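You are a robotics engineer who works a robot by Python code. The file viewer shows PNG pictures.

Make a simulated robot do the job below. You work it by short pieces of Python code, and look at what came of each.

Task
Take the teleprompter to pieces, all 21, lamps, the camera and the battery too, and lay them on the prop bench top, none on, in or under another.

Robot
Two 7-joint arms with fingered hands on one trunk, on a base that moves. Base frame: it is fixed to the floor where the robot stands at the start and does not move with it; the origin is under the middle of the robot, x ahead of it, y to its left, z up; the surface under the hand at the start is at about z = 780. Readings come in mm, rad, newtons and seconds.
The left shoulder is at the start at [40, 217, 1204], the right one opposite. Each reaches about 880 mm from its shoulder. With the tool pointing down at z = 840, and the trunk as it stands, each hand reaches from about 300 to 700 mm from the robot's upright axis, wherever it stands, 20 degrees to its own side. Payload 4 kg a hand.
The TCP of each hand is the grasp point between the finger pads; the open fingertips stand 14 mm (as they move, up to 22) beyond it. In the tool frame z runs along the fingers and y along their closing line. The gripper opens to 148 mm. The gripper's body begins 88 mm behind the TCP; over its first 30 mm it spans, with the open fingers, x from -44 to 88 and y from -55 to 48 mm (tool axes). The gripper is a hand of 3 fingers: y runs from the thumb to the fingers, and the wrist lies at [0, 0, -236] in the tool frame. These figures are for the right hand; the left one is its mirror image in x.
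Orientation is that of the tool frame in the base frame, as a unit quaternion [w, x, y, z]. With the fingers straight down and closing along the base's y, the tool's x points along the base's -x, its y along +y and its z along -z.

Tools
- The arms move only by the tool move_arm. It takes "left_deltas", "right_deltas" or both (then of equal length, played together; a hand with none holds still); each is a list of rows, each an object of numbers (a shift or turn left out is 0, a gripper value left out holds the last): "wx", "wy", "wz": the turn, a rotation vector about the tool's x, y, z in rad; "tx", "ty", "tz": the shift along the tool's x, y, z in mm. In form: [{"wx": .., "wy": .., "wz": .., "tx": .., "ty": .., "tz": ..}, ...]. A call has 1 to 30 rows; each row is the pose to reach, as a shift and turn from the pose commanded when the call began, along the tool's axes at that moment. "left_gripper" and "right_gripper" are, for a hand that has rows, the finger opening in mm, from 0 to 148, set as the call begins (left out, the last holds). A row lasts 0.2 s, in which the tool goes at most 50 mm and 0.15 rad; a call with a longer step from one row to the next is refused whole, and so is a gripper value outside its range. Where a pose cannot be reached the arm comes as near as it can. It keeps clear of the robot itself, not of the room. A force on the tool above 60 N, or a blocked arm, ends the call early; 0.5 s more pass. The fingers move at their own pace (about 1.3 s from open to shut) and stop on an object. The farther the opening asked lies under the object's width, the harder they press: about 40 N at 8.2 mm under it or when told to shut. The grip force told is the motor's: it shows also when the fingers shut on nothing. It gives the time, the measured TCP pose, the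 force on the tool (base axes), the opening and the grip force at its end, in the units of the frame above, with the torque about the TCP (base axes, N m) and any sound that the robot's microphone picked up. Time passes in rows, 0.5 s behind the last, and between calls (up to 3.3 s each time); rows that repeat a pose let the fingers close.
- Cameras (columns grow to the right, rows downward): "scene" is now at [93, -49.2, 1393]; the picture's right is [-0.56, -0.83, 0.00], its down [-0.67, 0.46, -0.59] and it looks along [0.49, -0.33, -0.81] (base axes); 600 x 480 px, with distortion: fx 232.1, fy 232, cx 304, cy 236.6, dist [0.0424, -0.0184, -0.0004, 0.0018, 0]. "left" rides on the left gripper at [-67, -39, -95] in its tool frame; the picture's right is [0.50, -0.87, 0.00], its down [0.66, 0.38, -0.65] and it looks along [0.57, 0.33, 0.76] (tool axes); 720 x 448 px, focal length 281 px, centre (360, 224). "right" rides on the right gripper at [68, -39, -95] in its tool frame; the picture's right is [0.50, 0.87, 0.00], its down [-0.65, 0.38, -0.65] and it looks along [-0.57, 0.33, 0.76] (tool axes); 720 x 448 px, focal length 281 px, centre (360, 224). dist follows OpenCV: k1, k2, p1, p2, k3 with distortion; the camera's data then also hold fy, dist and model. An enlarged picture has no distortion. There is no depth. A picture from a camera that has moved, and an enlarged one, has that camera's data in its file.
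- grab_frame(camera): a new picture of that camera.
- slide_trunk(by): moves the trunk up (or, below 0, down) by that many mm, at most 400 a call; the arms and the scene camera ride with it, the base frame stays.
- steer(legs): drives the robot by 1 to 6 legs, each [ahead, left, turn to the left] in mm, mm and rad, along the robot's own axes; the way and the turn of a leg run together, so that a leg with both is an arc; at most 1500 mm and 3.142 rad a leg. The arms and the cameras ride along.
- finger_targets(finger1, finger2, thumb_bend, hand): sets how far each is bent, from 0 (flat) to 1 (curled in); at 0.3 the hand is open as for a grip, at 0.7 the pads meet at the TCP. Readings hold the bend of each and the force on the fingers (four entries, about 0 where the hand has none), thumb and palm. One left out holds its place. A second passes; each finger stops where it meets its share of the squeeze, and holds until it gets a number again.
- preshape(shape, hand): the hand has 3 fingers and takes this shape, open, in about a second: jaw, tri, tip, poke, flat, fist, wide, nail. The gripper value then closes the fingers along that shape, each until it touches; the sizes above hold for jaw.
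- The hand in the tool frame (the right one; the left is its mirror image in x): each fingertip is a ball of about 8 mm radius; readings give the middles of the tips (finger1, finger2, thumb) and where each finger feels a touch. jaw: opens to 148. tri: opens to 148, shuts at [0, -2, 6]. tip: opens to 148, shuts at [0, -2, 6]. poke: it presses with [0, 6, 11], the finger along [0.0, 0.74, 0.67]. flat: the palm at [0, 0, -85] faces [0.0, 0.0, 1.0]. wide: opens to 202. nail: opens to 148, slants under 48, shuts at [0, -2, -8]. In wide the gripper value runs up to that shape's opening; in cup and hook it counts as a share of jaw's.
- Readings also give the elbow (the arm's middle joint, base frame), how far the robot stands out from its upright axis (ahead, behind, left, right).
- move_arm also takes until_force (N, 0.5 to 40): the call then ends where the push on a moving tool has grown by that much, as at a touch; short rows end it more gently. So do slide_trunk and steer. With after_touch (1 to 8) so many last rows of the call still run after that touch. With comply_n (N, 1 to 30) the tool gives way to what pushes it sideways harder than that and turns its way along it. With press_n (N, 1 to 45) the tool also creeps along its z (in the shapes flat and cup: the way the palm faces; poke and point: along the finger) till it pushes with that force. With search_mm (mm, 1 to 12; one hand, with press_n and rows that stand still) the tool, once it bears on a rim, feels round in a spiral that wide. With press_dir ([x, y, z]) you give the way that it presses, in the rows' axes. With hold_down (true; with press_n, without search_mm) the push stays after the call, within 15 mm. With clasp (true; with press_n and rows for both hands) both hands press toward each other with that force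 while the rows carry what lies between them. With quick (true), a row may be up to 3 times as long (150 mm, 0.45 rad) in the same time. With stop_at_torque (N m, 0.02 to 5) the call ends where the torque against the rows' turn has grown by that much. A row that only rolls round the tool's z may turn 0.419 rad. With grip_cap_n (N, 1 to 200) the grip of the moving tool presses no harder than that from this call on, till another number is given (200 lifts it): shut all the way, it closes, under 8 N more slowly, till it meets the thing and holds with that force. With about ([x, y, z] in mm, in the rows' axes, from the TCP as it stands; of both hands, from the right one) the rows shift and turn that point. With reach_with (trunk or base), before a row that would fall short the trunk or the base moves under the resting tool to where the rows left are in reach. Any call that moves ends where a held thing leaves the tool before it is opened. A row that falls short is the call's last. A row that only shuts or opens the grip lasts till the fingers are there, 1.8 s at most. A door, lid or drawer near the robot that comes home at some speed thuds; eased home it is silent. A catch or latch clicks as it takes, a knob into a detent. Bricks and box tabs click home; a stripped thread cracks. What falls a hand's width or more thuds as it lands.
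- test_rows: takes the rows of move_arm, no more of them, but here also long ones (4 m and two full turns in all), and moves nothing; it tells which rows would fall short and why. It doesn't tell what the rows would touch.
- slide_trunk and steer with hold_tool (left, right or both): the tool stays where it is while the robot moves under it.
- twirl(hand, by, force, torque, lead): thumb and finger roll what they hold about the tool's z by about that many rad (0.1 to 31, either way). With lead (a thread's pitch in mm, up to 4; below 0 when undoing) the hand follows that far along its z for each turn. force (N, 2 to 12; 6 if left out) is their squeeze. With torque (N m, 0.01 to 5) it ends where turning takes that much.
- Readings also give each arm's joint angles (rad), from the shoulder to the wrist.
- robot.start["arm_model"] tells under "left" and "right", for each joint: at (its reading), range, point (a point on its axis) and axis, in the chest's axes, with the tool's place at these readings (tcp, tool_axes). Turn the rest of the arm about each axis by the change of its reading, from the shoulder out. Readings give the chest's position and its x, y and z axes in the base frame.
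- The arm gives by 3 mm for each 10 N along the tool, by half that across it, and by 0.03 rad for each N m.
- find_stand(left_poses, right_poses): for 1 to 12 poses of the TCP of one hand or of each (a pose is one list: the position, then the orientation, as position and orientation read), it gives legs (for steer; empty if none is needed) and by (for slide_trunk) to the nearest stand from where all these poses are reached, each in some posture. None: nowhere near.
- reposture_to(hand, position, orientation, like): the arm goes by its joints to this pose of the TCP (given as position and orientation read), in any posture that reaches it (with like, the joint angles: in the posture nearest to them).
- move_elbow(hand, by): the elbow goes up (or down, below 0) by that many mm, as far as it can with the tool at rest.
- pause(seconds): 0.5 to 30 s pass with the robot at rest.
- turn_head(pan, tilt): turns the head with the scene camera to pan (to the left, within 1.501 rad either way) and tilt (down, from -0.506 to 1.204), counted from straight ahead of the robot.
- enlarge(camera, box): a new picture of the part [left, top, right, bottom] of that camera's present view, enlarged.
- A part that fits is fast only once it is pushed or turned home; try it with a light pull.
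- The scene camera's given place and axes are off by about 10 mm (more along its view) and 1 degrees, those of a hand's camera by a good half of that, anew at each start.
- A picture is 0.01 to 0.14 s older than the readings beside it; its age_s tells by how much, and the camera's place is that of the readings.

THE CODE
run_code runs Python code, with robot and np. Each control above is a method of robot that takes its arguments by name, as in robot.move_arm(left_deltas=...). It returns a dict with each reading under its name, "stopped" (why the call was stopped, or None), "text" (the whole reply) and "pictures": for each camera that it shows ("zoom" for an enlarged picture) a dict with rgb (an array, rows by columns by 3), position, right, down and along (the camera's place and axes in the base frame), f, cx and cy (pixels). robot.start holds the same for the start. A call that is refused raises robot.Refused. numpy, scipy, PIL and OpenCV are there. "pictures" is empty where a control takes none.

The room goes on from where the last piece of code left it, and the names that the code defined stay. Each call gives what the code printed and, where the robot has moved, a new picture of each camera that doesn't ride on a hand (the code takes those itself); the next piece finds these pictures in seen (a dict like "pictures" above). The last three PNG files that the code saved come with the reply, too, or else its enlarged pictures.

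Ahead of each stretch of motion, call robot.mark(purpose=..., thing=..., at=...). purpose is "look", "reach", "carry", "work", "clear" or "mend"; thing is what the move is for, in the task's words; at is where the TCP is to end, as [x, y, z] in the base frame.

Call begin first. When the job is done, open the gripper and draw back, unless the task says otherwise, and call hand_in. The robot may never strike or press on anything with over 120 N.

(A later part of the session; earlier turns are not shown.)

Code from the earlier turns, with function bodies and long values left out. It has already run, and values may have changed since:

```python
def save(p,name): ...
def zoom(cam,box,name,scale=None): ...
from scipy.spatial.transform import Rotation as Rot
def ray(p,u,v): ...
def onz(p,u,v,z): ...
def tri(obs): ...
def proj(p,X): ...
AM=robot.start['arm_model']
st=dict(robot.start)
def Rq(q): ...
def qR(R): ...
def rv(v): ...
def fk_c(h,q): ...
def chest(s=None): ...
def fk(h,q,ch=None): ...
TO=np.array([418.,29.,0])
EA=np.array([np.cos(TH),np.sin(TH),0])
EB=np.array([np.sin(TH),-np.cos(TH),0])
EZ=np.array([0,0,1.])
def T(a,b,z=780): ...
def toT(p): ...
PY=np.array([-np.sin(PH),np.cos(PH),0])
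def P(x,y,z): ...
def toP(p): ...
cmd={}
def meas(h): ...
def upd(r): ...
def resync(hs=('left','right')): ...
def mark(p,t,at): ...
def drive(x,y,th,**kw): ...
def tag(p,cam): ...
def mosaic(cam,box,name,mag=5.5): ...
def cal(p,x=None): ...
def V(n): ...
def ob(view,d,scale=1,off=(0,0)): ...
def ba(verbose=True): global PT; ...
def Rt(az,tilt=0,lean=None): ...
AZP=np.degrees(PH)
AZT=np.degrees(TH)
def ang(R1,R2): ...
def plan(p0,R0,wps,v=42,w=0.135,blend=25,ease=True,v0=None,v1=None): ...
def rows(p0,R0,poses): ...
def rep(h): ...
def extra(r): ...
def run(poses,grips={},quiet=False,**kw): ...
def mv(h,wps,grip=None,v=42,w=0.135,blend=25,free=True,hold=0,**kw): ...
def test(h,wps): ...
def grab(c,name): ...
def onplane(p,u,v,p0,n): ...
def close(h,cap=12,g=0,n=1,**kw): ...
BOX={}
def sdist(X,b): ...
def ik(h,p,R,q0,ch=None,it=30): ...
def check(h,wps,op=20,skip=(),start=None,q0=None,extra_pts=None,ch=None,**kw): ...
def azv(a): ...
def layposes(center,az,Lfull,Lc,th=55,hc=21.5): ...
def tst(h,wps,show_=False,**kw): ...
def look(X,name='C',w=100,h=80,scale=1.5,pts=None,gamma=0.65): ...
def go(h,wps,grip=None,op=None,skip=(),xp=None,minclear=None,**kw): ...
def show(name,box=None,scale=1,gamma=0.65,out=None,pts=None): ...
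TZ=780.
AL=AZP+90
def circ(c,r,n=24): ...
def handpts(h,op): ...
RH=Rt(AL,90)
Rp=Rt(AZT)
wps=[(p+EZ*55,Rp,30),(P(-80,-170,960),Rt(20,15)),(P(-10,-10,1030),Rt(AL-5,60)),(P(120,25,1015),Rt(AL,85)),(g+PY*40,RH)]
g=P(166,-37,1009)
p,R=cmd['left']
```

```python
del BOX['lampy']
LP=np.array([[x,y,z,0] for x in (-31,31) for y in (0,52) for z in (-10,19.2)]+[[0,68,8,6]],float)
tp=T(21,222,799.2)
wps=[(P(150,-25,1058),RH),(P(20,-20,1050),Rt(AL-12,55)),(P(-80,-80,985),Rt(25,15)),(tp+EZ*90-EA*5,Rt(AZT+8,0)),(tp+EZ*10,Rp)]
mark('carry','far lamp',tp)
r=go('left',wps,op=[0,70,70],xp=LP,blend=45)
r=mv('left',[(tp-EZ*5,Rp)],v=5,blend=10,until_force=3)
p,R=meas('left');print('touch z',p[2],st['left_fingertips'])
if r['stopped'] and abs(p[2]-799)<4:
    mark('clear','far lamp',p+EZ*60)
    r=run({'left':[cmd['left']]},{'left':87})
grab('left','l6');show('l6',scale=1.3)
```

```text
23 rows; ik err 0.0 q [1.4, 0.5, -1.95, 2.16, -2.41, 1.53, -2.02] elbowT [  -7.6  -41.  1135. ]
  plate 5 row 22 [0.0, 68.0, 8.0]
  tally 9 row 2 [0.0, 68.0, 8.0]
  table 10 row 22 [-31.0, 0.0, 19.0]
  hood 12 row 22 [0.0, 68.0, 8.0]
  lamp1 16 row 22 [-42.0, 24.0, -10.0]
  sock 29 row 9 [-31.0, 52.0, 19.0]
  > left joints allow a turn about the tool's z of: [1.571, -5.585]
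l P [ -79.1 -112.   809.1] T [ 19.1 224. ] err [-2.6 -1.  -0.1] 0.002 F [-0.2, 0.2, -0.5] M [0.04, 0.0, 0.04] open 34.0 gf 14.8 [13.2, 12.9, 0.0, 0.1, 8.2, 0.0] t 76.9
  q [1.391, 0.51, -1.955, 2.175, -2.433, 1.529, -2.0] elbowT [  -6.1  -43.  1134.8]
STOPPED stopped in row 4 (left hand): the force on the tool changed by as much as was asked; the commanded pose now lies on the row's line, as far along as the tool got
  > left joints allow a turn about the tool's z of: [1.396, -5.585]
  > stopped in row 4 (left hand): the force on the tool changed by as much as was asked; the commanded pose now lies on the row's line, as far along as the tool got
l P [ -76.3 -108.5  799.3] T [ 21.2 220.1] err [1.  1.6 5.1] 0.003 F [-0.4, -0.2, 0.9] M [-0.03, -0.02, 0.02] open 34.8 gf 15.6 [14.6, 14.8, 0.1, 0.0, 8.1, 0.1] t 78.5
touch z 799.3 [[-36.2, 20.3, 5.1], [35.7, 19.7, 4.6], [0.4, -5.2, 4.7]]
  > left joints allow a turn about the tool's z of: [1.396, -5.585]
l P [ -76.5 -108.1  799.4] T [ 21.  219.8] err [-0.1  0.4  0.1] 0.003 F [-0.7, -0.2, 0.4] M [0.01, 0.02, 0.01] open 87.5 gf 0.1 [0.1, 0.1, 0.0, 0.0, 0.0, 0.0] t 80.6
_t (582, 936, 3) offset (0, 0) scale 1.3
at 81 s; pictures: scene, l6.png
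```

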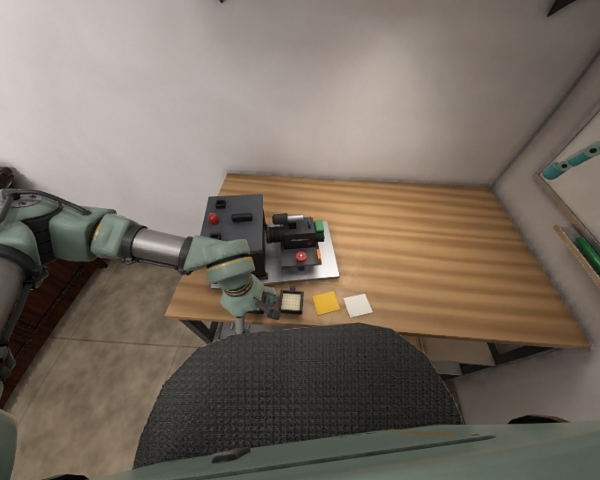

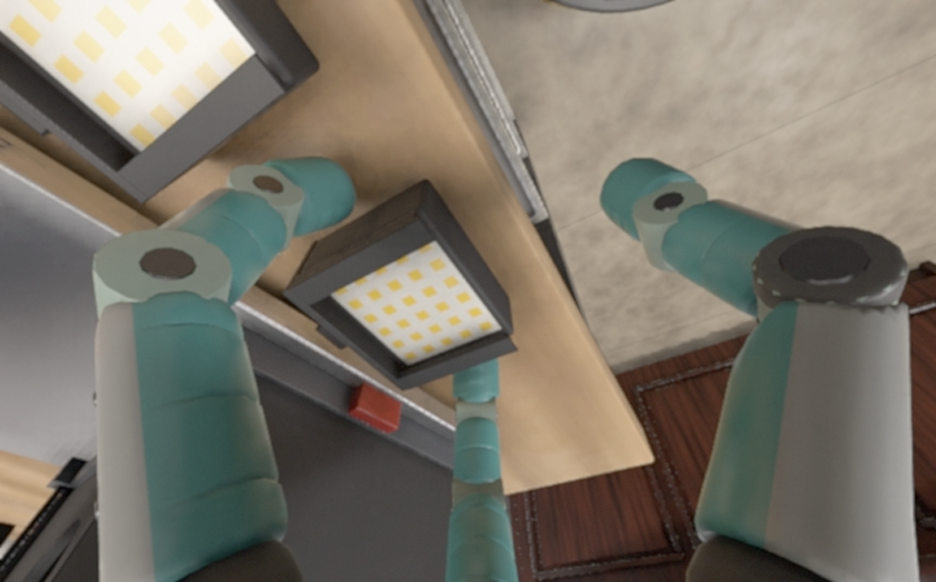

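```python
BOX['lamp2']=('T',[20,188,780],[92,252,810]);BOX['sock2']=('P',[154,-56,939],[178,-32,953])
p,R=meas('left');g=P(107.5,-35,958.5)
r=mv('left',[(p+EZ*50-EA*4,Rp,30)])
mark('reach','tally lamp',g)
wps=[(P(-70,-90,975),Rp),(P(20,-50,1005),Rp),(g+EZ*34,Rp)]
r=go('left',wps,grip=36,blend=40)
c=P(107.3,-35,0);pts=circ(c+EZ*940,11)+circ(c+EZ*957,11)
mosaic('left',[300,90,420,200],'l8',5);show('l8',scale=1.2,pts=pts)
```

```text
> left joints allow a turn about the tool's z of: [1.396, -5.585]
l P [ -80.3 -107.2  850.3] T [ 17.1 219.5] err [0.2 0.2 0.9] 0.001 F [-0.9, -0.3, -0.3] M [-0.01, -0.01, 0.02] open 87.5 gf 0.1 [0.1, 0.1, 0.0, 0.0, 0.1, 0.0] t 81.8
10 rows; ik err 0.1 q [1.79, 0.58, -1.86, 1.6, -1.9, 1.68, -2.85] elbowT [ -21.9  -61.1 1269.2]
  tally 7 row 8 [23.0, 13.0, 6.0]
  handle 25 row 9 [-23.0, 13.0, 6.0]
  sock 29 row 8 [0.0, -26.0, 6.0]
  > left joints allow a turn about the tool's z of: [0.175, -6.283]
l P [108.4 -34.1 992.1] T [190.8 115.6] err [ 1.1  0.6 -0.4] 0.001 F [-0.2, 0.2, -0.7] M [-0.01, 0.01, -0.02] open 35.9 gf 0.0 [0.0, 0.0, 0.0, 0.1, 0.0, 0.1] t 84.5
  q [1.801, 0.588, -1.866, 1.616, -1.892, 1.674, -2.834] elbowT [ -22.9  -64.5 1269.4]
_t (660, 865, 3) offset (0, 0) scale 1.2
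at 84 s; pictures: scene, l8.png
```

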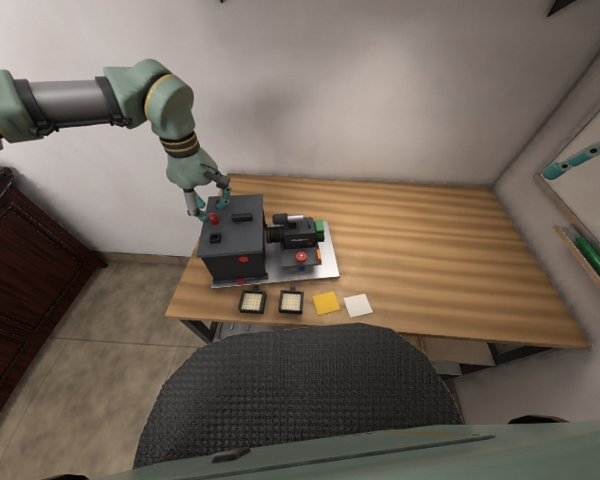

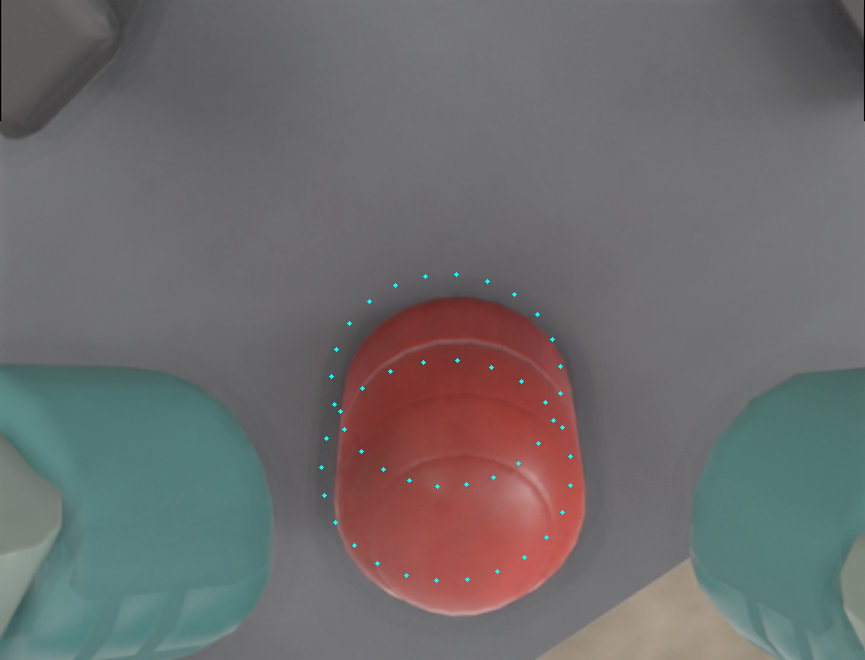

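```python
v8=V('l8');X=onz(v8,462/1.2,297/1.2,940);d=X-v8['position'];d[2]=0;d/=np.linalg.norm(d);c=X+11*d;print(toP(c))
c=(c+P(107.3,-35,940))/2+ (c-P(107.3,-35,940))*0.2;g=c.copy();g[2]=958.5
r=mv('left',[(g,Rp)],v=18)
r=close('left',15)
mark('carry','tally lamp',T(45,130,799))
p,R=cmd['left']
r=mv('left',[(p+EZ*26,Rp)],v=8,free=False,until_force=9)
print(st['left_fingertips'],st['left_touch'])
look(g);grab('left','l6');show('l6',scale=1.3)
```

```text
[107.4 -32.2 940. ]
  > left joints allow a turn about the tool's z of: [0.175, -6.283]
l P [105.9 -34.4 957.6] T [188.3 116.3] err [-1.7 -0.9 -0.9] 0.004 F [-0.2, 0.1, 0.0] M [0.03, 0.03, 0.04] open 35.9 gf 0.0 [0.0, 0.0, 0.0, 0.0, 0.0, 0.0] t 85.7
  > left joints allow a turn about the tool's z of: [0.175, -6.283]
l P [105.9 -34.6 957.1] T [188.3 116.5] err [-1.8 -1.1 -1.4] 0.005 F [-1.2, -0.8, -0.2] M [-0.03, -0.01, 0.0] open 15.9 gf 15.2 [13.4, 12.1, 0.1, 0.1, 11.5, 0.1] t 87.6
  tips [[-15.2, 8.2, 6.6], [14.7, 7.8, 6.5], [-0.4, -13.7, 4.5]] [0.65, 0.65, 0.66]
  > left joints allow a turn about the tool's z of: [0.175, -6.283]
  > heard: pop
l P [108.2 -33.2 983.6] T [190.4 114.8] err [ 0.8 -0.4 -0.9] 0.005 F [0.2, -0.7, 0.3] M [0.01, 0.0, -0.01] open 16.6 gf 15.2 [14.4, 14.2, 0.0, 0.0, 12.9, 0.1] t 89.4
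[[-15.2, 8.2, 6.6], [14.7, 7.8, 6.5], [-0.4, -13.7, 4.5]] [[-9.7, 6.6, 6.2], [10.6, 6.7, 5.6], [0.2, -9.7, 6.0]]
_t (776, 974, 3) offset (0, 0) scale 1.5
_t (582, 936, 3) offset (0, 0) scale 1.3
at 89 s; pictures: scene, C.png, l6.png
```

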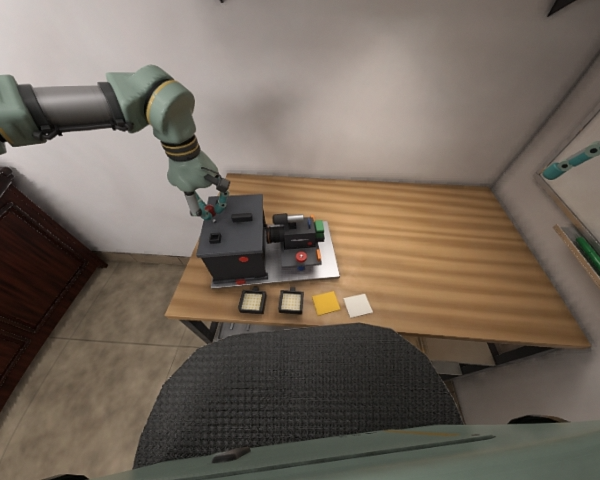

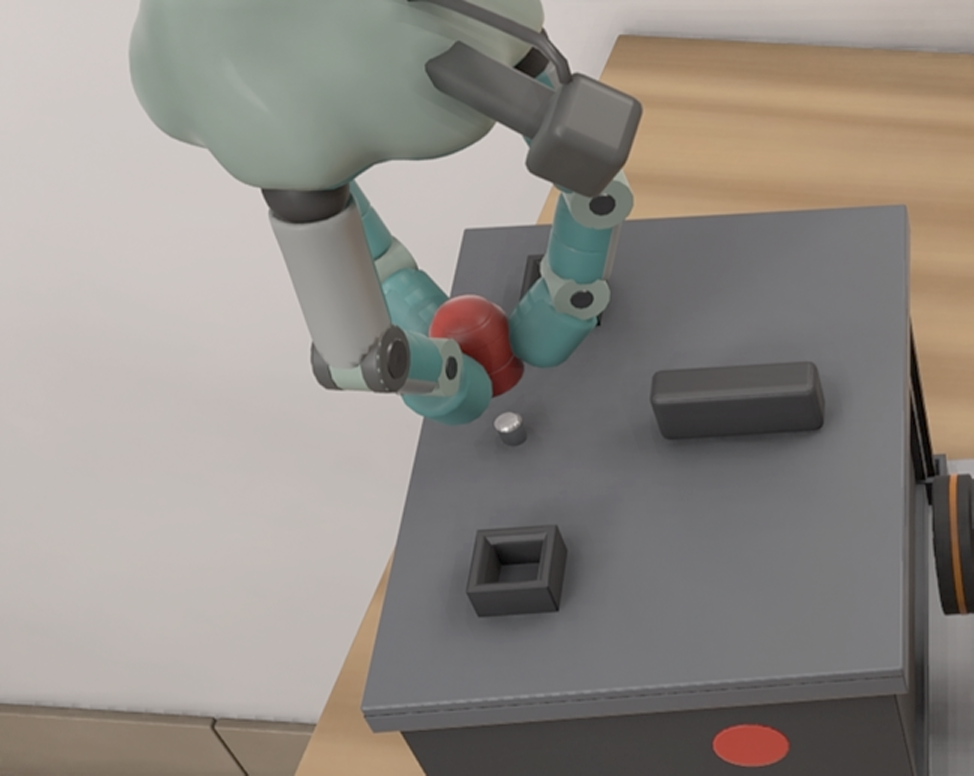

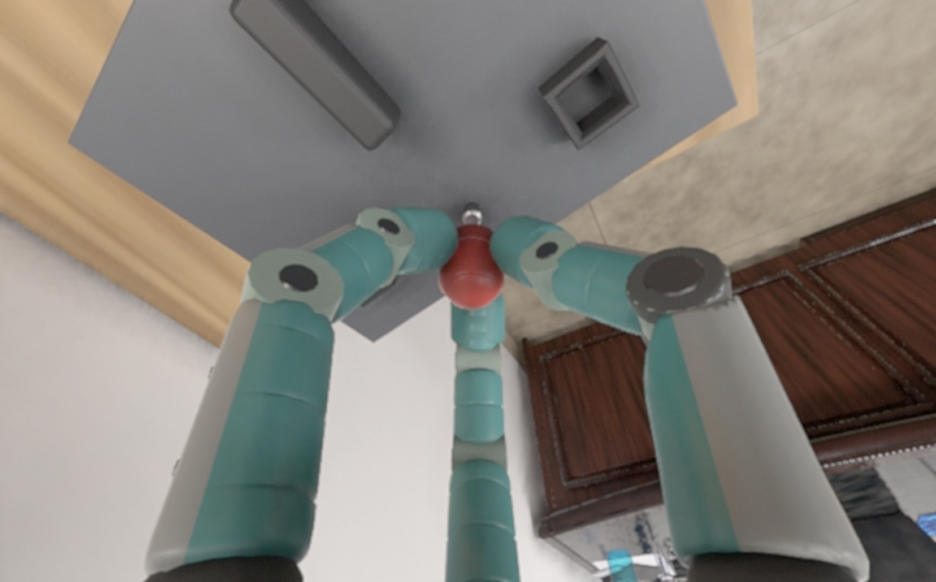

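```python
del BOX['tally']
tp=T(34,128,797)
wps=[(P(80,-35,998),Rp),(P(-62,-25,985),Rp),(tp+EZ*100-EA*6,Rp),(tp+EZ*10,Rp)]
mark('carry','tally lamp',tp)
r=go('left',wps,op=18,blend=40)
r=mv('left',[(tp-EZ*4,Rp)],v=5,blend=10,until_force=2.5)
p,R=meas('left');print('touch z',p[2],st['left_finger forces'])
if r['stopped'] and abs(p[2]-797)<4:
    mark('clear','tally lamp',p+EZ*60)
    r=run({'left':[cmd['left']]},{'left':38})
grab('left','l6');show('l6',scale=1.3)
```

```text
11 rows; ik err 0.1 q [1.43, 0.75, -1.99, 2.11, -2.35, 1.41, -2.26] elbowT [ -64.1 -108.3 1155.3]
  hood 8 row 10 [0.0, 39.0, -98.0]
  table 12 row 10 [0.0, -17.0, 6.0]
  lamp2 23 row 10 [-34.0, 19.0, -25.0]
  sock 26 row 2 [-15.0, 8.0, 6.0]
  plate 26 row 10 [19.0, 11.0, -1.0]
  handle 28 row 0 [-15.0, 8.0, 6.0]
  > left joints allow a turn about the tool's z of: [1.047, -5.76]
l P [-49.6 -21.9 809.6] T [ 32.9 130.3] err [-2.  -1.6  2.6] 0.005 F [-0.1, 0.9, -0.5] M [0.02, 0.04, -0.02] open 16.8 gf 15.5 [15.4, 15.4, 0.0, 0.1, 12.2, 0.1] t 92.0
  q [1.419, 0.759, -1.979, 2.131, -2.365, 1.429, -2.255] elbowT [ -70.2 -109.7 1154.7]
STOPPED stopped in row 4 (left hand): the force on the tool changed by as much as was asked; the commanded pose now lies on the row's line, as far along as the tool got
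  > left joints allow a turn about the tool's z of: [1.047, -5.76]
  > stopped in row 4 (left hand): the force on the tool changed by as much as was asked; the commanded pose now lies on the row's line, as far along as the tool got
l P [-48.6 -18.6 798.3] T [ 33.4 126.9] err [-0.1  1.3  5.3] 0.003 F [0.2, -0.1, 1.8] M [-0.01, -0.01, -0.03] open 17.4 gf 15.1 [16.5, 16.4, 0.1, 0.1, 11.8, 0.0] t 93.4
touch z 798.3 [16.5, 16.4, 0.1, 0.1, 11.8, 0.0]
  > left joints allow a turn about the tool's z of: [1.047, -5.76]
l P [-49.7 -19.1 797.7] T [ 32.3 127.5] err [-1.2 -0.1 -0.6] 0.003 F [0.1, -0.4, 0.4] M [-0.01, -0.03, -0.02] open 37.0 gf 0.1 [0.0, 0.0, 0.1, 0.0, 0.1, 0.0] t 94.7
_t (582, 936, 3) offset (0, 0) scale 1.3
at 95 s; pictures: scene, l6.png
```

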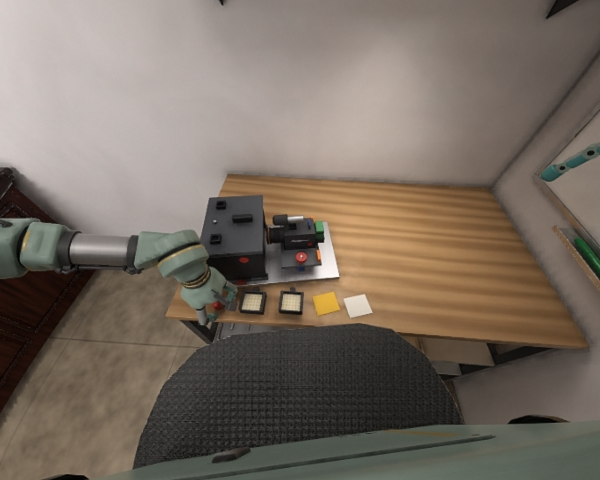

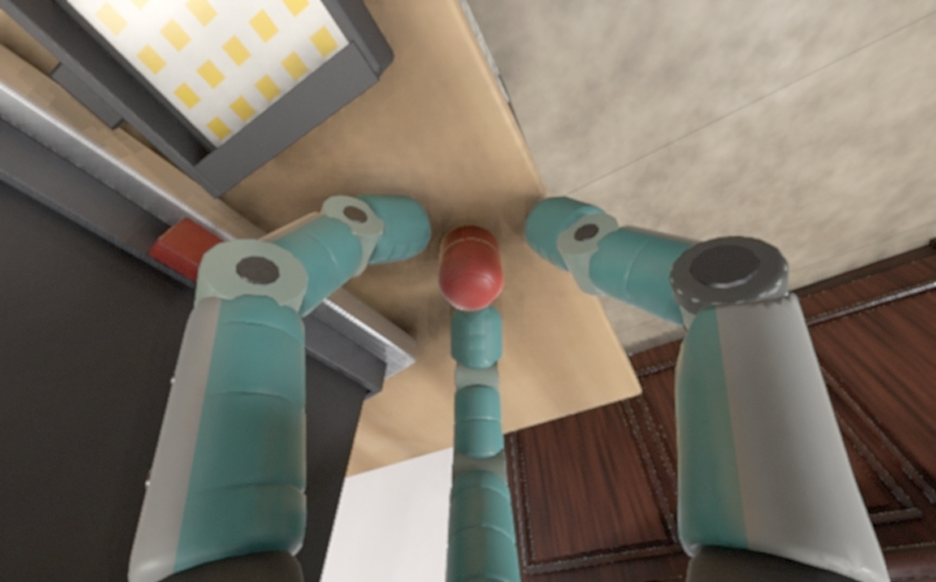

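```python
mosaic('scene',[470,140,600,360],'W',3.5);show('W',scale=1.2)
mosaic('right',[0,0,180,230],'r2',3.5);show('r2',scale=1.1)
```

```text
_t (918, 721, 3) offset (0, 0) scale 1.2
_t (886, 792, 3) offset (0, 0) scale 1.1
at 95 s; pictures: W.png, r2.png
```

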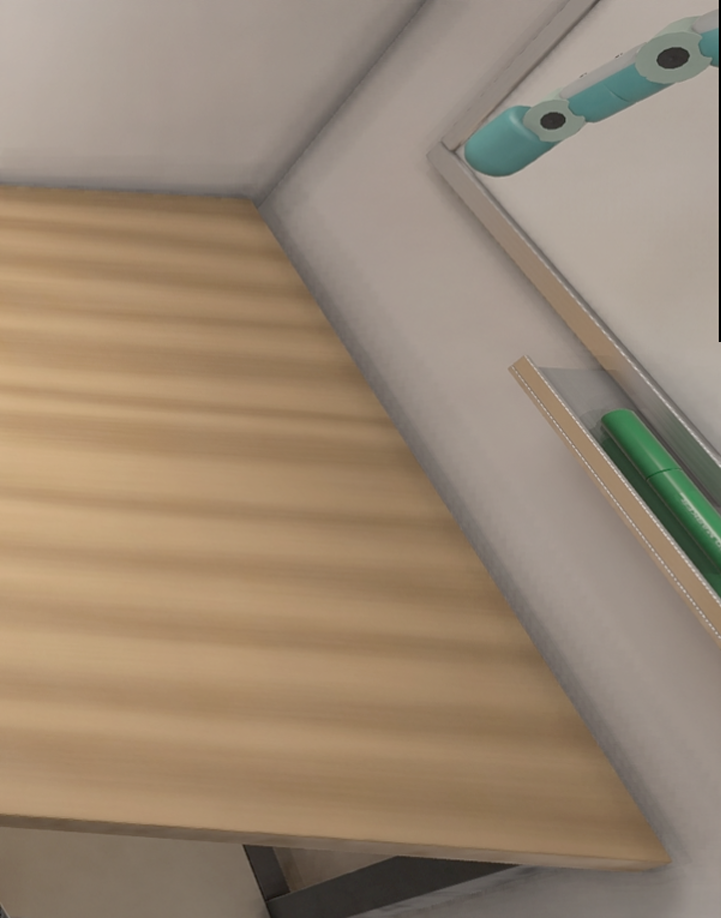

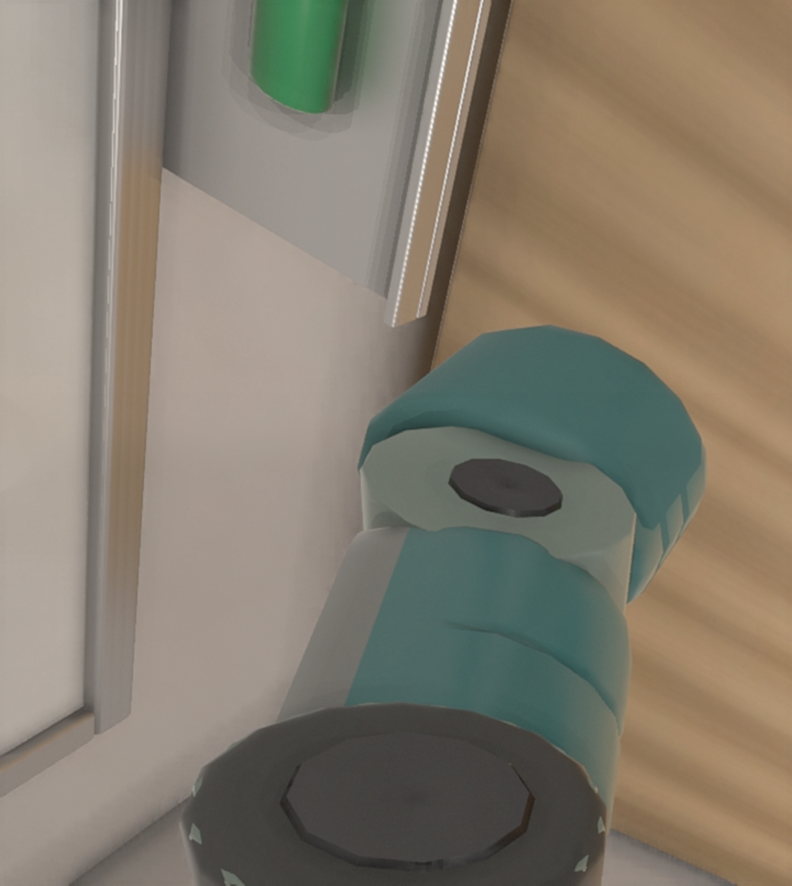

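```python
X,e=tri([(V('W'),526/1.2,357/1.2),(V('r2'),393/1.1,326/1.1)]);print('tray',toT(X),e)
X,e=tri([(V('W'),441/1.2,143/1.2),(V('r2'),97/1.1,733/1.1)]);print('board',toT(X),e)
print('table',toT(onz(V('W'),670/1.2,858/1.2,780)),toT(onz(V('W'),255/1.2,200/1.2,780)),toT(onz(V('W'),0,815/1.2,780)),toT(PT['t_nl']),toT(PT['t_fl']))
print([toT(PT[k]) for k in ('pl_nl','pl_nr','pl_fr','pl_fl')])
print(toT(meas('right')[0]),toT(st['right_elbow']))
```

```text
tray [260.4 997.2 930.6] 1.3175162209215052
board [ 475.7 1053.   935.4] 0.7601163225888635
table [   2.8 1057.9  780. ] [ 592.9 1057.1  780. ] [ -0.5 666.6 780. ] [ -0.3  -0.2 779.7] [595.7  -0.4 779.8]
[array([ 77.1,  98.4, 792.9]), array([139.1, 452.8, 793.3]), array([348.7, 415.4, 794. ]), array([289.1,  61.6, 790.9])]
[  86.8  791.  1162. ] [-152.5  928.3 1339.6]
at 95 s; pictures: none, as the robot has not moved
```

```python
BOX['table']=('T',[0,0,740],[596,1057,TZ]);BOX['tray']=('T',[-900,995,910],[265,1100,955]);BOX['wallR']=('T',[-1500,1052,0],[700,1200,2500]);BOX['wallB']=('T',[605,-1000,0],[700,1200,2500])
BOX['tally']=('T',[21,116,780],[45,140,808])
def mv2(wl,wr,gl=None,gr=None,blend=45,ops=(None,None),skip=(),delay=(0,0),**kw):
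    ps={}
    for h,w,g_,o,dl in (('left',wl,gl,ops[0],delay[0]),('right',wr,gr,ops[1],delay[1])):
        cmd[h]=(meas(h)[0],cmd[h][1] if ang(cmd[h][1],meas(h)[1])<0.02 else meas(h)[1])
        check(h,w,op=o if o is not None else (g_ if g_ is not None else st[h+'_opening']),blend=blend,skip=skip);t=tst(h,w,blend=blend)
        if not t.startswith('every'): print('NOT MOVED',t);return None
        ps[h]=[cmd[h]]*dl+plan(*cmd[h],w,blend=blend)
    r=run(ps,{'left':gl,'right':gr},**kw)
    for h in ps: print('  q',st[h+'_joint angles'],'elbowT',toT(st[h+'_elbow']))
    return r
resync(['right'])
p,R=meas('left');RR=Rt(AZP+180);g=P(107,-99,955.5)
wl=[(p+EZ*55-EA*4,Rp,30),(T(10,40,950),Rt(20)),(T(70,-50,1040),Rt(90)),(T(140,-70,1050),RR)]
wr=[(P(60,-400,1120),Rt(120)),(g+EZ*75-PY*20,RR),(g+EZ*42,RR)]
mark('reach','hood roof',g)
r=mv2(wl,wr,gr=34,delay=(0,5))
grab('right','r3');show('r3',scale=1.4);grab('left','l6');show('l6',scale=1.4)
```

```text
29 rows; ik err 0.2 q [1.72, 0.96, -1.56, 1.54, -2.22, 2.12, -0.14] elbowT [-123.3 -153.8 1244.5]
  tally 1 row 0 [-23.0, 13.0, 6.0]
  table 6 row 0 [23.0, 13.0, 6.0]
  hood 9 row 0 [0.0, 39.0, -135.0]
  lamp2 16 row 0 [-39.0, 23.0, -26.0]
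  plate 21 row 0 [27.0, 15.0, -2.0]
NOT MOVED left hand would fall short: row 27 (row 27: joint 7 at its end (1 is at the shoulder); short by 5.0 mm and 3.334 rad; another posture of the arm reaches the last pose; with reach_with the robot looks for a place from which the rows are in reach)
_t (627, 1008, 3) offset (0, 0) scale 1.4
_t (627, 1008, 3) offset (0, 0) scale 1.4
at 95 s; pictures: scene, r3.png, l6.png
```

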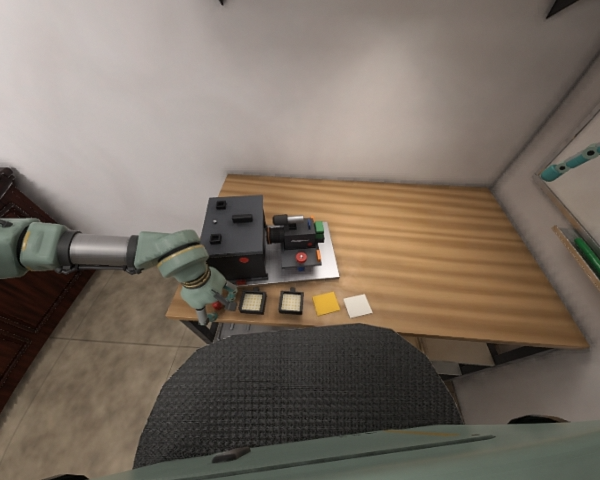

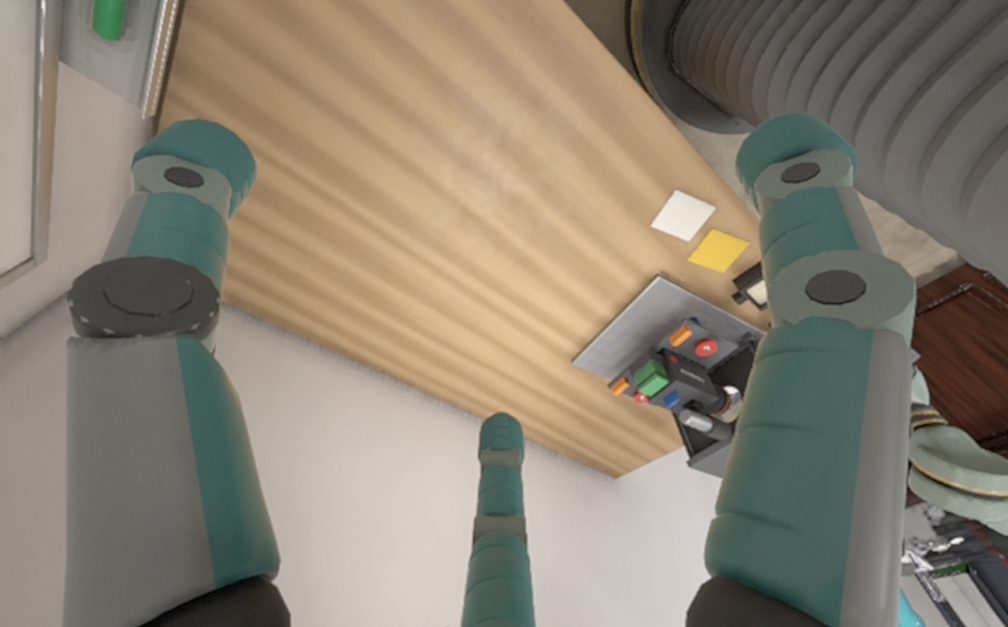

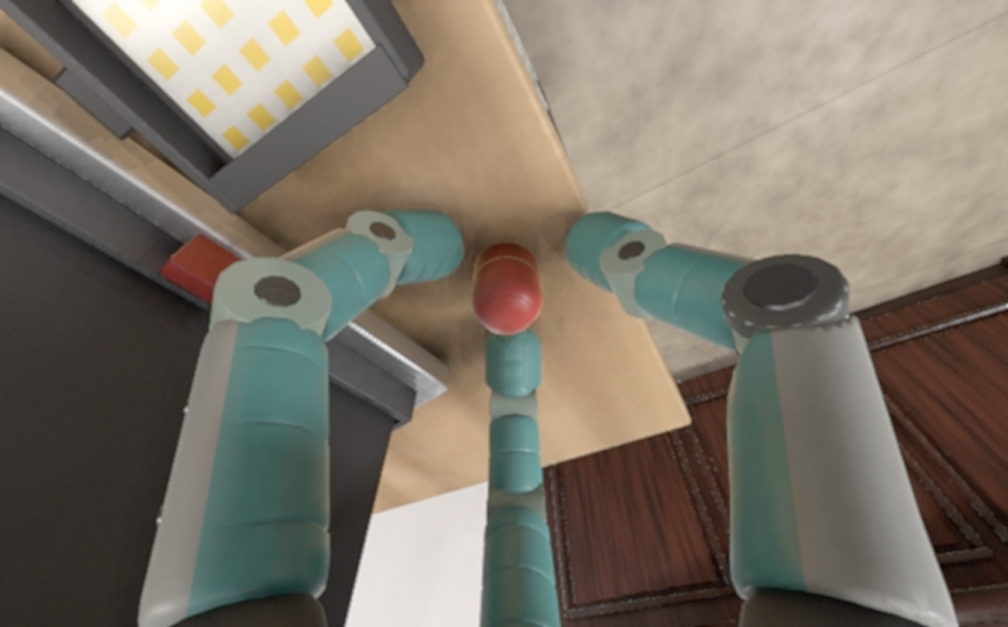

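```python
def rows(p0,R0,poses):
    out=[];prev=np.zeros(3)
    for p,R in poses:
        t=R0.T@(p-p0);w=Rot.from_matrix(R0.T@R).as_rotvec();a=np.linalg.norm(w)
        if a>1e-6:
            w2=w*(1-2*np.pi/a)
            if np.linalg.norm(w2-prev)<np.linalg.norm(w-prev): w=w2
        prev=w
        out.append(dict(tx=float(t[0]),ty=float(t[1]),tz=float(t[2]),wx=float(w[0]),wy=float(w[1]),wz=float(w[2])))
    return out
def run(poses,grips={},quiet=False,**kw):
    n=max(len(v) for v in poses.values());poses={h:v+[v[-1]]*(n-len(v)) for h,v in poses.items()};i=0
    while i<n:
        j=min(n,i+30)
        a={h+'_deltas':rows(*cmd[h],v[i:j]) for h,v in poses.items()}
        if i==0: a.update({h+'_gripper':float(g) for h,g in grips.items() if g is not None})
        r=robot.move_arm(**a,**kw);upd(r)
        for h,v in poses.items(): cmd[h]=v[j-1]
        i=j
        if r['stopped']: break
    if not quiet:
        extra(r)
        for h in poses: rep(h)
    for h in poses:
        p,R=meas(h)
        if r['stopped'] or np.linalg.norm(p-cmd[h][0])>8 or 'press_n' in kw or 'comply_n' in kw or 'reach_with' in kw: cmd[h]=(p,R)
    return r
mark('reach','hood roof',g)
r=mv2(wl,wr,gr=34,delay=(0,8))
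if r: grab('right','r3');show('r3',scale=1.4);grab('left','l6');show('l6',scale=1.4)
```

```text
29 rows; ik err 0.2 q [1.72, 0.96, -1.56, 1.54, -2.22, 2.12, -0.14] elbowT [-123.3 -153.8 1244.5]
  tally 1 row 0 [-23.0, 13.0, 6.0]
  table 6 row 0 [23.0, 13.0, 6.0]
  hood 9 row 0 [0.0, 39.0, -135.0]
  lamp2 16 row 0 [-39.0, 23.0, -26.0]
  plate 21 row 0 [27.0, 15.0, -2.0]
19 rows; ik err 335.2 q [-1.15, 2.57, 1.26, 1.56, -1.7, 1.44, 1.03] elbowT [  94.7  712.5 1332.5]
  handle 24 row 18 [22.0, 12.0, 6.0]
NOT MOVED right hand would fall short: row 11, 12, 13, 14, 15, 16, 17, 18, 19 (row 11: joint 1, 2 at its end (1 is at the shoulder); short by 36.0 mm and 0.087 rad; another posture of the arm reaches the last pose; with reach_with the robot looks for a place from which the rows are in reach)
at 95 s; pictures: scene
```

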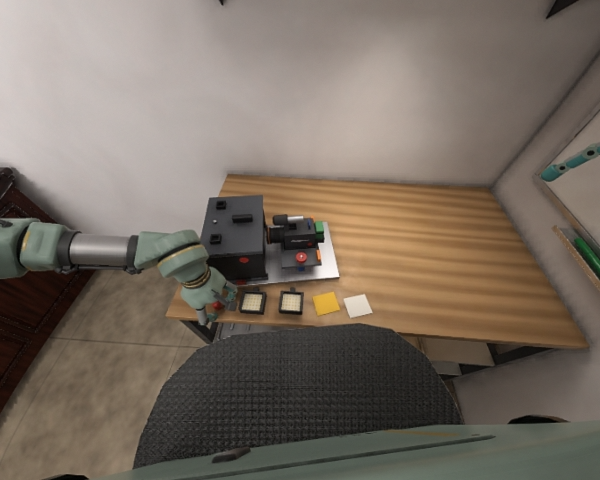

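```python
rng=np.random.default_rng(0);rg=np.array(AM['right']['range']);pre=g+EZ*42
sols=[]
for k in range(250):
    q,e=ik('right',pre,RR,rg[:,0]+rng.random(7)*(rg[:,1]-rg[:,0]),it=60)
    if e<0.5 and q[1]<1.5:
        J=fk('right',q)[2]
        if J[3][2]>1200: sols.append((q,toT(J[3])))
sols.sort(key=lambda s:(np.sign(s[0][5]),s[1][2]))
for q,el in sols[::max(1,len(sols)//16)]: print(np.round(q,2).tolist(),el)
print(st['right_joint angles'])
```

```text
[1.58, -0.16, -1.49, 1.0, 2.2, -2.01, -1.31] [ 106.2  442.3 1214.3]
[1.7, -0.17, -1.74, 1.0, 2.34, -1.79, -1.43] [ 103.3  441.5 1251.3]
[1.96, -0.29, -2.29, 1.0, 2.79, -1.39, -1.78] [  71.1  411.7 1320.6]
[1.55, -0.17, -1.43, 1.0, -2.37, 2.07, 0.46] [ 105.9  441.5 1206. ]
[1.57, -0.17, -1.47, 1.0, -2.3, 2.03, 0.49] [ 106.1  442.  1212.1]
[1.6, -0.16, -1.54, 1.0, -2.2, 1.97, 0.52] [ 106.2  442.6 1222.2]
[1.64, -0.16, -1.62, 1.0, -2.09, 1.89, 0.55] [ 105.5  442.6 1233.9]
[1.65, -0.16, -1.64, 1.0, -2.06, 1.88, 0.56] [ 105.4  442.7 1236.8]
[1.78, -0.19, -1.89, 1.0, -1.7, 1.66, 0.62] [  97.6  436.6 1273. ]
[1.87, -0.23, -2.09, 1.0, -1.43, 1.52, 0.62] [  86.7  426.8 1298.5]
[1.91, -0.25, -2.18, 1.0, -1.3, 1.45, 0.6] [  79.9  420.2 1309.2]
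[1.94, -0.27, -2.24, 1.0, -1.21, 1.41, 0.59] [  75.1  415.6 1315.7]
[1.94, -0.28, -2.26, 1.0, -1.18, 1.4, 0.58] [  73.4  413.9 1317.8]
[1.96, -0.29, -2.31, 1.0, -1.12, 1.38, 0.57] [  69.9  410.4 1321.8]
[1.97, -0.3, -2.33, 1.0, -1.08, 1.36, 0.56] [  67.8  408.6 1324.3]
[2.05, -0.39, -2.56, 1.0, -0.75, 1.27, 0.45] [  46.2  386.7 1340.3]
[2.05, -0.39, -2.57, 1.0, -0.74, 1.27, 0.45] [  45.3  385.8 1340.8]
[0.084, 1.906, 0.253, 1.958, -1.88, 2.162, 1.272]
at 95 s; pictures: none, as the robot has not moved
```

```python
AR=AZT+180
def lean_to(b,a=430):
    d=T(-240,597)-T(a,b);return np.degrees(np.arctan2(d[1],d[0]))%360
for q0 in ([1.6,-0.16,-1.54,1.0,-2.2,1.97,0.52],[1.58,-0.16,-1.49,1.0,2.2,-2.01,-1.31]):
    print('branch',q0);sk=tuple(BOX)
    q=check('right',[(T(110,880,1000),Rt(AR)),(T(110,880,800),Rt(AR))],start=(pre,RR),q0=q0,skip=sk)
    qw=check('right',[(T(110,700,1000),Rt(AR)),(P(15,-80,1000),RR),(P(15,-80,930),RR),(P(15,-80,1100),RR)],start=(T(110,880,800),Rt(AR)),q0=q,skip=sk)
    for b,az in [(570,AR),(760,AR),(760,AR-10),(930,AR-18)]:
        check('right',[(T(200,500,1100),Rt(az)),(T(400,b,950),Rt(az,25)),(T(430,b,802),Rt(az,58))],start=(P(15,-80,1100),RR),q0=qw,skip=sk)
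```

```text
branch [1.6, -0.16, -1.54, 1.0, -2.2, 1.97, 0.52]
23 rows; ik err 0.1 q [1.38, 1.5, -1.96, 1.68, -1.98, 1.17, 0.06] elbowT [-116.2  939.1 1188.6]
26 rows; ik err 0.3 q [1.84, -0.14, -1.52, 1.32, -1.99, 2.02, 0.8] elbowT [  97.3  454.3 1306.4]
20 rows; ik err 127.1 q [1.54, 0.4, -2.57, 1.37, -2.86, 0.9, 2.26] elbowT [ 130.   657.  1174.3]
23 rows; ik err 0.3 q [0.47, 0.75, -0.46, 1.21, -2.86, 0.58, 0.35] elbowT [-41.7 802.  975.8]
23 rows; ik err 102.3 q [0.75, 0.91, -1.09, 1.25, -2.86, 0.74, 1.11] elbowT [  -7.9  829.3 1040.2]
26 rows; ik err 0.3 q [0.68, 0.91, -0.85, 0.83, -2.86, 0.37, 0.88] elbowT [ -15.4  831.9 1034.4]
branch [1.58, -0.16, -1.49, 1.0, 2.2, -2.01, -1.31]
23 rows; ik err 0.1 q [1.2, 1.5, -1.76, 1.68, 1.8, -1.19, -2.43] elbowT [-118.7  939.6 1184.9]
26 rows; ik err 0.3 q [1.84, -0.14, -1.52, 1.32, 2.5, -2.03, -0.99] elbowT [  97.5  454.3 1305.9]
20 rows; ik err 0.2 q [0.8, 0.65, -1.17, 1.37, 0.25, -0.96, -1.54] elbowT [  30.3  749.3 1004.5]
23 rows; ik err 0.2 q [0.62, 0.88, -0.87, 1.21, 0.4, -0.49, -2.06] elbowT [ -25.   828.  1018.4]
23 rows; ik err 0.2 q [0.74, 0.89, -1.11, 1.26, 0.25, -0.73, -1.55] elbowT [  -6.1  822.6 1033.5]
26 rows; ik err 0.2 q [0.76, 0.94, -1.05, 0.83, 0.39, -0.34, -1.86] elbowT [  -9.9  836.4 1048.1]
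at 95 s; pictures: none, as the robot has not moved
```

```python
def jsim(h,qa,qb,op=34):
    H=handpts(h,op);pa_=fk(h,qa)[0];pb_=fk(h,qb)[0];d=(pb_-pa_)/np.linalg.norm(pb_-pa_);dev=0;zb=1e9;eb=0;hb=0;hb2=1e9
    for s in np.linspace(0,1,40):
        p,R,J=fk(h,np.array(qa)*(1-s)+np.array(qb)*s);e=p-pa_;t=np.clip(e@d,0,np.linalg.norm(pb_-pa_));dev=max(dev,np.linalg.norm(e-t*d));zb=min(zb,p[2]);eb=max(eb,toT(J[3])[1])
        X=p+H[:,:3]@R.T;hb=max(hb,((X-TO)@EB+H[:,3]).max())
    print('dev %.0f zmin %.0f elbow b %.0f hand b %.0f'%(dev,zb,eb,hb))
qc=np.array(st['right_joint angles'])
for mid in [None,T(130,680,1140),T(150,600,1120)]:
    qa=qc if mid is None else check('right',[(mid,Rt(90))],skip=tuple(BOX))
    for tgt,Rg_ in [(g+EZ*75,RR),(T(150,450,1080),RR),(T(130,650,1100),RR),(T(200,600,1100),Rt(165,30))]:
        for q0 in ([1.7,0.2,-1.6,1.5,-2.2,1.97,0.52],[1.7,0.2,-1.6,1.5,2.2,-2.01,-1.31]):
            qb,e=ik('right',tgt,Rg_,q0,it=80);print('  ',toT(tgt),np.round(qb,2).tolist(),end=' ');jsim('right',qa,qb)
```

```text
[ 200.3  179.8 1030.5] [1.68, -0.17, -1.56, 0.98, -2.14, 1.99, 0.5] dev 174 zmin 958 elbow b 946 hand b 934
   [ 200.3  179.8 1030.5] [1.68, -0.17, -1.56, 0.98, 2.32, -1.99, -1.33] dev 366 zmin 1015 elbow b 946 hand b 934
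   [ 150.  450. 1080.] [1.76, 0.62, -1.48, 1.95, -2.06, 2.1, 0.63] dev 92 zmin 1039 elbow b 947 hand b 892
   [ 150.  450. 1080.] [1.84, 0.62, -1.59, 1.95, 2.48, -1.98, -1.16] dev 294 zmin 1078 elbow b 947 hand b 893
   [ 130.  650. 1100.] [1.95, 1.16, -1.6, 2.08, -2.06, 2.21, 0.17] dev 65 zmin 1070 elbow b 949 hand b 892
   [ 130.  650. 1100.] [1.95, 1.16, -1.61, 2.08, 2.64, -2.2, -1.42] dev 301 zmin 1096 elbow b 949 hand b 892
   [ 200.  600. 1100.] [1.81, 1.16, -1.5, 2.3, -2.35, 1.82, 0.57] dev 80 zmin 1061 elbow b 949 hand b 889
   [ 200.  600. 1100.] [1.74, 1.15, -1.41, 2.3, 1.95, -1.87, -1.42] dev 260 zmin 1100 elbow b 949 hand b 876
5 rows; ik err 0.0 q [-0.43, 2.11, 0.63, 2.0, -1.64, 1.8, 1.43] elbowT [ -71.9  872.9 1383.9]
   [ 200.3  179.8 1030.5] [1.68, -0.17, -1.56, 0.98, -2.14, 1.99, 0.5] dev 205 zmin 920 elbow b 946 hand b 950
   [ 200.3  179.8 1030.5] [1.68, -0.17, -1.56, 0.98, 2.32, -1.99, -1.33] dev 361 zmin 978 elbow b 946 hand b 950
   [ 150.  450. 1080.] [1.76, 0.62, -1.48, 1.95, -2.06, 2.1, 0.63] dev 107 zmin 1023 elbow b 946 hand b 883
   [ 150.  450. 1080.] [1.84, 0.62, -1.59, 1.95, 2.48, -1.98, -1.16] dev 253 zmin 1073 elbow b 946 hand b 883
   [ 130.  650. 1100.] [1.95, 1.16, -1.6, 2.08, -2.06, 2.21, 0.17] dev 114 zmin 1060 elbow b 949 hand b 884
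   [ 130.  650. 1100.] [1.95, 1.16, -1.61, 2.08, 2.64, -2.2, -1.42] dev 260 zmin 1090 elbow b 949 hand b 882
   [ 200.  600. 1100.] [1.81, 1.16, -1.5, 2.3, -2.35, 1.82, 0.57] dev 109 zmin 1052 elbow b 949 hand b 876
   [ 200.  600. 1100.] [1.74, 1.15, -1.41, 2.3, 1.95, -1.87, -1.42] dev 235 zmin 1100 elbow b 948 hand b 857
7 rows; ik err 0.0 q [-0.65, 2.28, 0.79, 2.0, -1.55, 1.62, 1.67] elbowT [ -15.7  820.4 1400.4]
   [ 200.3  179.8 1030.5] [1.68, -0.17, -1.56, 0.98, -2.14, 1.99, 0.5] dev 221 zmin 903 elbow b 946 hand b 964
   [ 200.3  179.8 1030.5] [1.68, -0.17, -1.56, 0.98, 2.32, -1.99, -1.33] dev 366 zmin 947 elbow b 946 hand b 964
   [ 150.  450. 1080.] [1.76, 0.62, -1.48, 1.95, -2.06, 2.1, 0.63] dev 162 zmin 1020 elbow b 946 hand b 884
   [ 150.  450. 1080.] [1.84, 0.62, -1.59, 1.95, 2.48, -1.98, -1.16] dev 257 zmin 1070 elbow b 946 hand b 885
   [ 130.  650. 1100.] [1.95, 1.16, -1.6, 2.08, -2.06, 2.21, 0.17] dev 138 zmin 1058 elbow b 950 hand b 888
   [ 130.  650. 1100.] [1.95, 1.16, -1.61, 2.08, 2.64, -2.2, -1.42] dev 298 zmin 1087 elbow b 950 hand b 886
   [ 200.  600. 1100.] [1.81, 1.16, -1.5, 2.3, -2.35, 1.82, 0.57] dev 184 zmin 1053 elbow b 949 hand b 877
   [ 200.  600. 1100.] [1.74, 1.15, -1.41, 2.3, 1.95, -1.87, -1.42] dev 252 zmin 1100 elbow b 949 hand b 856
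at 95 s; pictures: none, as the robot has not moved
```

```python
def jsim2(h,qa,qb,op=34):
    H=handpts(h,op);pa_=fk(h,qa)[0];pb_=fk(h,qb)[0];d=(pb_-pa_)/np.linalg.norm(pb_-pa_);dev=0;zb=1e9;hb=0;L=0;pp=pa_;ha=0
    for s in np.linspace(0,1,25):
        p,R,J=fk(h,np.array(qa)*(1-s)+np.array(qb)*s);e=p-pa_;t=np.clip(e@d,0,np.linalg.norm(pb_-pa_));dev=max(dev,np.linalg.norm(e-t*d));zb=min(zb,p[2]);L+=np.linalg.norm(p-pp);pp=p
        X=p+H[:,:3]@R.T;hb=max(hb,((X-TO)@EB+H[:,3]).max());ha=max(ha,((X-TO)@EA+H[:,3]).max())
    return dev,zb,hb,ha,L
res=[]
for a in (200,280,360):
  for b in (250,350,450,550):
    for z in (1100,1200):
      for tl in (20,35,50,65):
        for ln in (180,205,230):
            tg=T(a,b,z);Rg_=Rt(165,tl,ln)
            qb,e=ik('right',tg,Rg_,[1.6,0.4,-1.4,1.6,1.5,-1.4,-1.3],it=60)
            if e>0.5 or qb[5]>0: continue
            dev,zb,hb,ha,L=jsim2('right',qc,qb)
            if dev<175: res.append((L+np.linalg.norm(tg-pre)+tl*2,a,b,z,tl,ln,dev,zb,hb,ha,np.round(qb,2).tolist()))
res.sort(key=lambda x:x[0])
for x in res[:10]: print([round(v) if not isinstance(v,list) else v for v in x])
```

```text
[958, 200, 350, 1100, 65, 205, 155, 1100, 869, 269, [1.32, 0.82, -1.3, 2.39, 0.94, -1.21, -1.08]]
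[970, 200, 250, 1100, 65, 205, 166, 1100, 877, 297, [1.38, 0.5, -1.38, 2.25, 0.9, -1.38, -0.91]]
[981, 200, 450, 1100, 65, 205, 152, 1100, 865, 254, [1.25, 1.16, -1.23, 2.43, 1.03, -0.89, -1.39]]
[991, 200, 350, 1100, 65, 180, 166, 1100, 870, 285, [1.58, 0.54, -1.63, 2.48, 1.07, -2.01, -0.56]]
[991, 280, 350, 1100, 65, 180, 150, 1100, 879, 342, [1.52, 0.61, -1.54, 2.22, 0.91, -1.64, -0.94]]
[996, 280, 350, 1100, 65, 205, 156, 1100, 883, 342, [1.31, 0.79, -1.26, 2.1, 1.03, -0.98, -1.4]]
[1003, 280, 250, 1100, 65, 205, 163, 1100, 889, 363, [1.35, 0.51, -1.31, 1.97, 0.93, -1.11, -1.23]]
[1009, 280, 450, 1100, 65, 180, 148, 1100, 873, 323, [1.45, 0.92, -1.45, 2.33, 0.86, -1.43, -1.16]]
[1010, 280, 250, 1100, 65, 180, 164, 1100, 888, 371, [1.56, 0.32, -1.59, 2.01, 0.94, -1.71, -0.84]]
[1039, 280, 450, 1100, 65, 205, 162, 1100, 882, 333, [1.27, 1.07, -1.22, 2.13, 1.21, -0.77, -1.71]]
at 95 s; pictures: none, as the robot has not moved
```

```python
tg=T(230,340,1100);Rg_=Rt(165,65,205);qb,e=ik('right',tg,Rg_,[1.32,0.82,-1.3,2.39,0.94,-1.21,-1.08],it=60);print(np.round(qb,2),e,jsim2('right',qc,qb))
mark('reach','hood roof',g)
r=robot.reposture_to(hand='right',position=[float(x) for x in tg],orientation=qR(Rg_),like=[float(x) for x in qb]);upd(r);extra(r);resync(['right']);rep('right');print(st['right_joint angles'],r['stopped'])
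```

```text
[ 1.3  0.8 -1.3  2.3  0.9 -1.1 -1.2] 0.0044277625301212785 (np.float64(153.49945718893088), np.float64(1100.0356861176122), np.float64(874.2622719380021), np.float64(296.78484426144104), np.float64(640.2383141176492))
r P [ 109.  -261.8 1099.2] T [229.8 339.9] err [0. 0. 0.] 0.000 F [-0.8, 0.1, -0.7] M [0.0, -0.03, 0.02] open 147.9 gf 0.1 [0.1, 0.1, 0.0, 0.0, 0.1, 0.0] t 100.7
[1.342, 0.785, -1.316, 2.29, 0.935, -1.134, -1.15] None
at 101 s; pictures: scene
```

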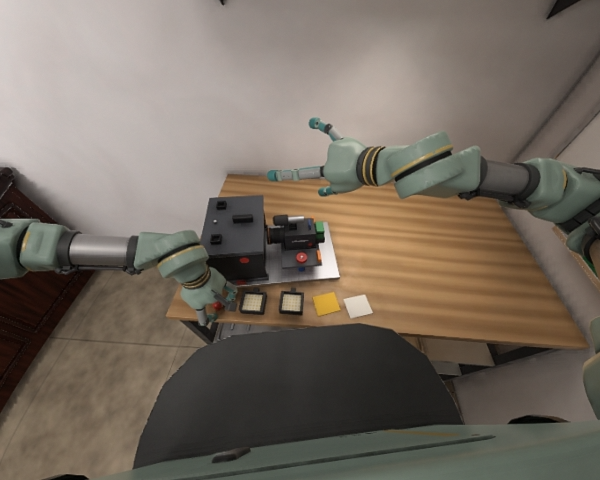

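```python
wr=[(g+EZ*80-PY*25,Rt(165,15,205)),(g+EZ*42,RR)]
r=mv2(wl,wr,gr=34,delay=(0,12))
if r: grab('right','r3');show('r3',scale=1.4);grab('left','l6');show('l6',scale=1.4)
```

```text
29 rows; ik err 0.2 q [1.72, 0.96, -1.56, 1.54, -2.22, 2.12, -0.14] elbowT [-123.1 -154.3 1244.3]
  tally 1 row 0 [-23.0, 13.0, 6.0]
  table 6 row 0 [23.0, 13.0, 6.0]
  hood 8 row 0 [0.0, 39.0, -135.0]
  lamp2 17 row 0 [-39.0, 23.0, -26.0]
  plate 20 row 0 [27.0, 16.0, -2.0]
11 rows; ik err 0.1 q [1.68, -0.16, -1.69, 1.0, 2.31, -1.83, -1.41] elbowT [ 104.   442.  1244.7]
  handle 24 row 10 [22.0, 12.0, 6.0]
  > left joints allow a turn about the tool's z of: [2.967, -3.491]
  > right joints allow a turn about the tool's z of: [4.712, -2.094]
l P [  89.6  156.4 1050.3] T [140.1 -69. ] err [-0.4 -0.9  0.3] 0.003 F [0.0, 0.7, -0.3] M [-0.01, 0.03, -0.01] open 37.8 gf 0.1 [0.0, 0.1, 0.1, 0.0, 0.0, 0.0] t 108.1
r P [ 107.  -100.   997.1] T [200.5 180.7] err [-0.2 -0.9 -0.4] 0.006 F [-0.7, -0.9, -0.7] M [-0.02, 0.02, -0.02] open 33.3 gf 0.1 [0.0, 0.0, 0.1, 0.0, 0.0, 0.1] t 108.1
  q [1.712, 0.974, -1.532, 1.571, -2.229, 2.133, -0.138] elbowT [-129.2 -155.6 1245.2]
  q [1.677, -0.154, -1.679, 1.033, 2.306, -1.833, -1.386] elbowT [ 106.5  448.1 1246.7]
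_t (627, 1008, 3) offset (0, 0) scale 1.4
_t (627, 1008, 3) offset (0, 0) scale 1.4
at 108 s; pictures: scene, r3.png, l6.png
```

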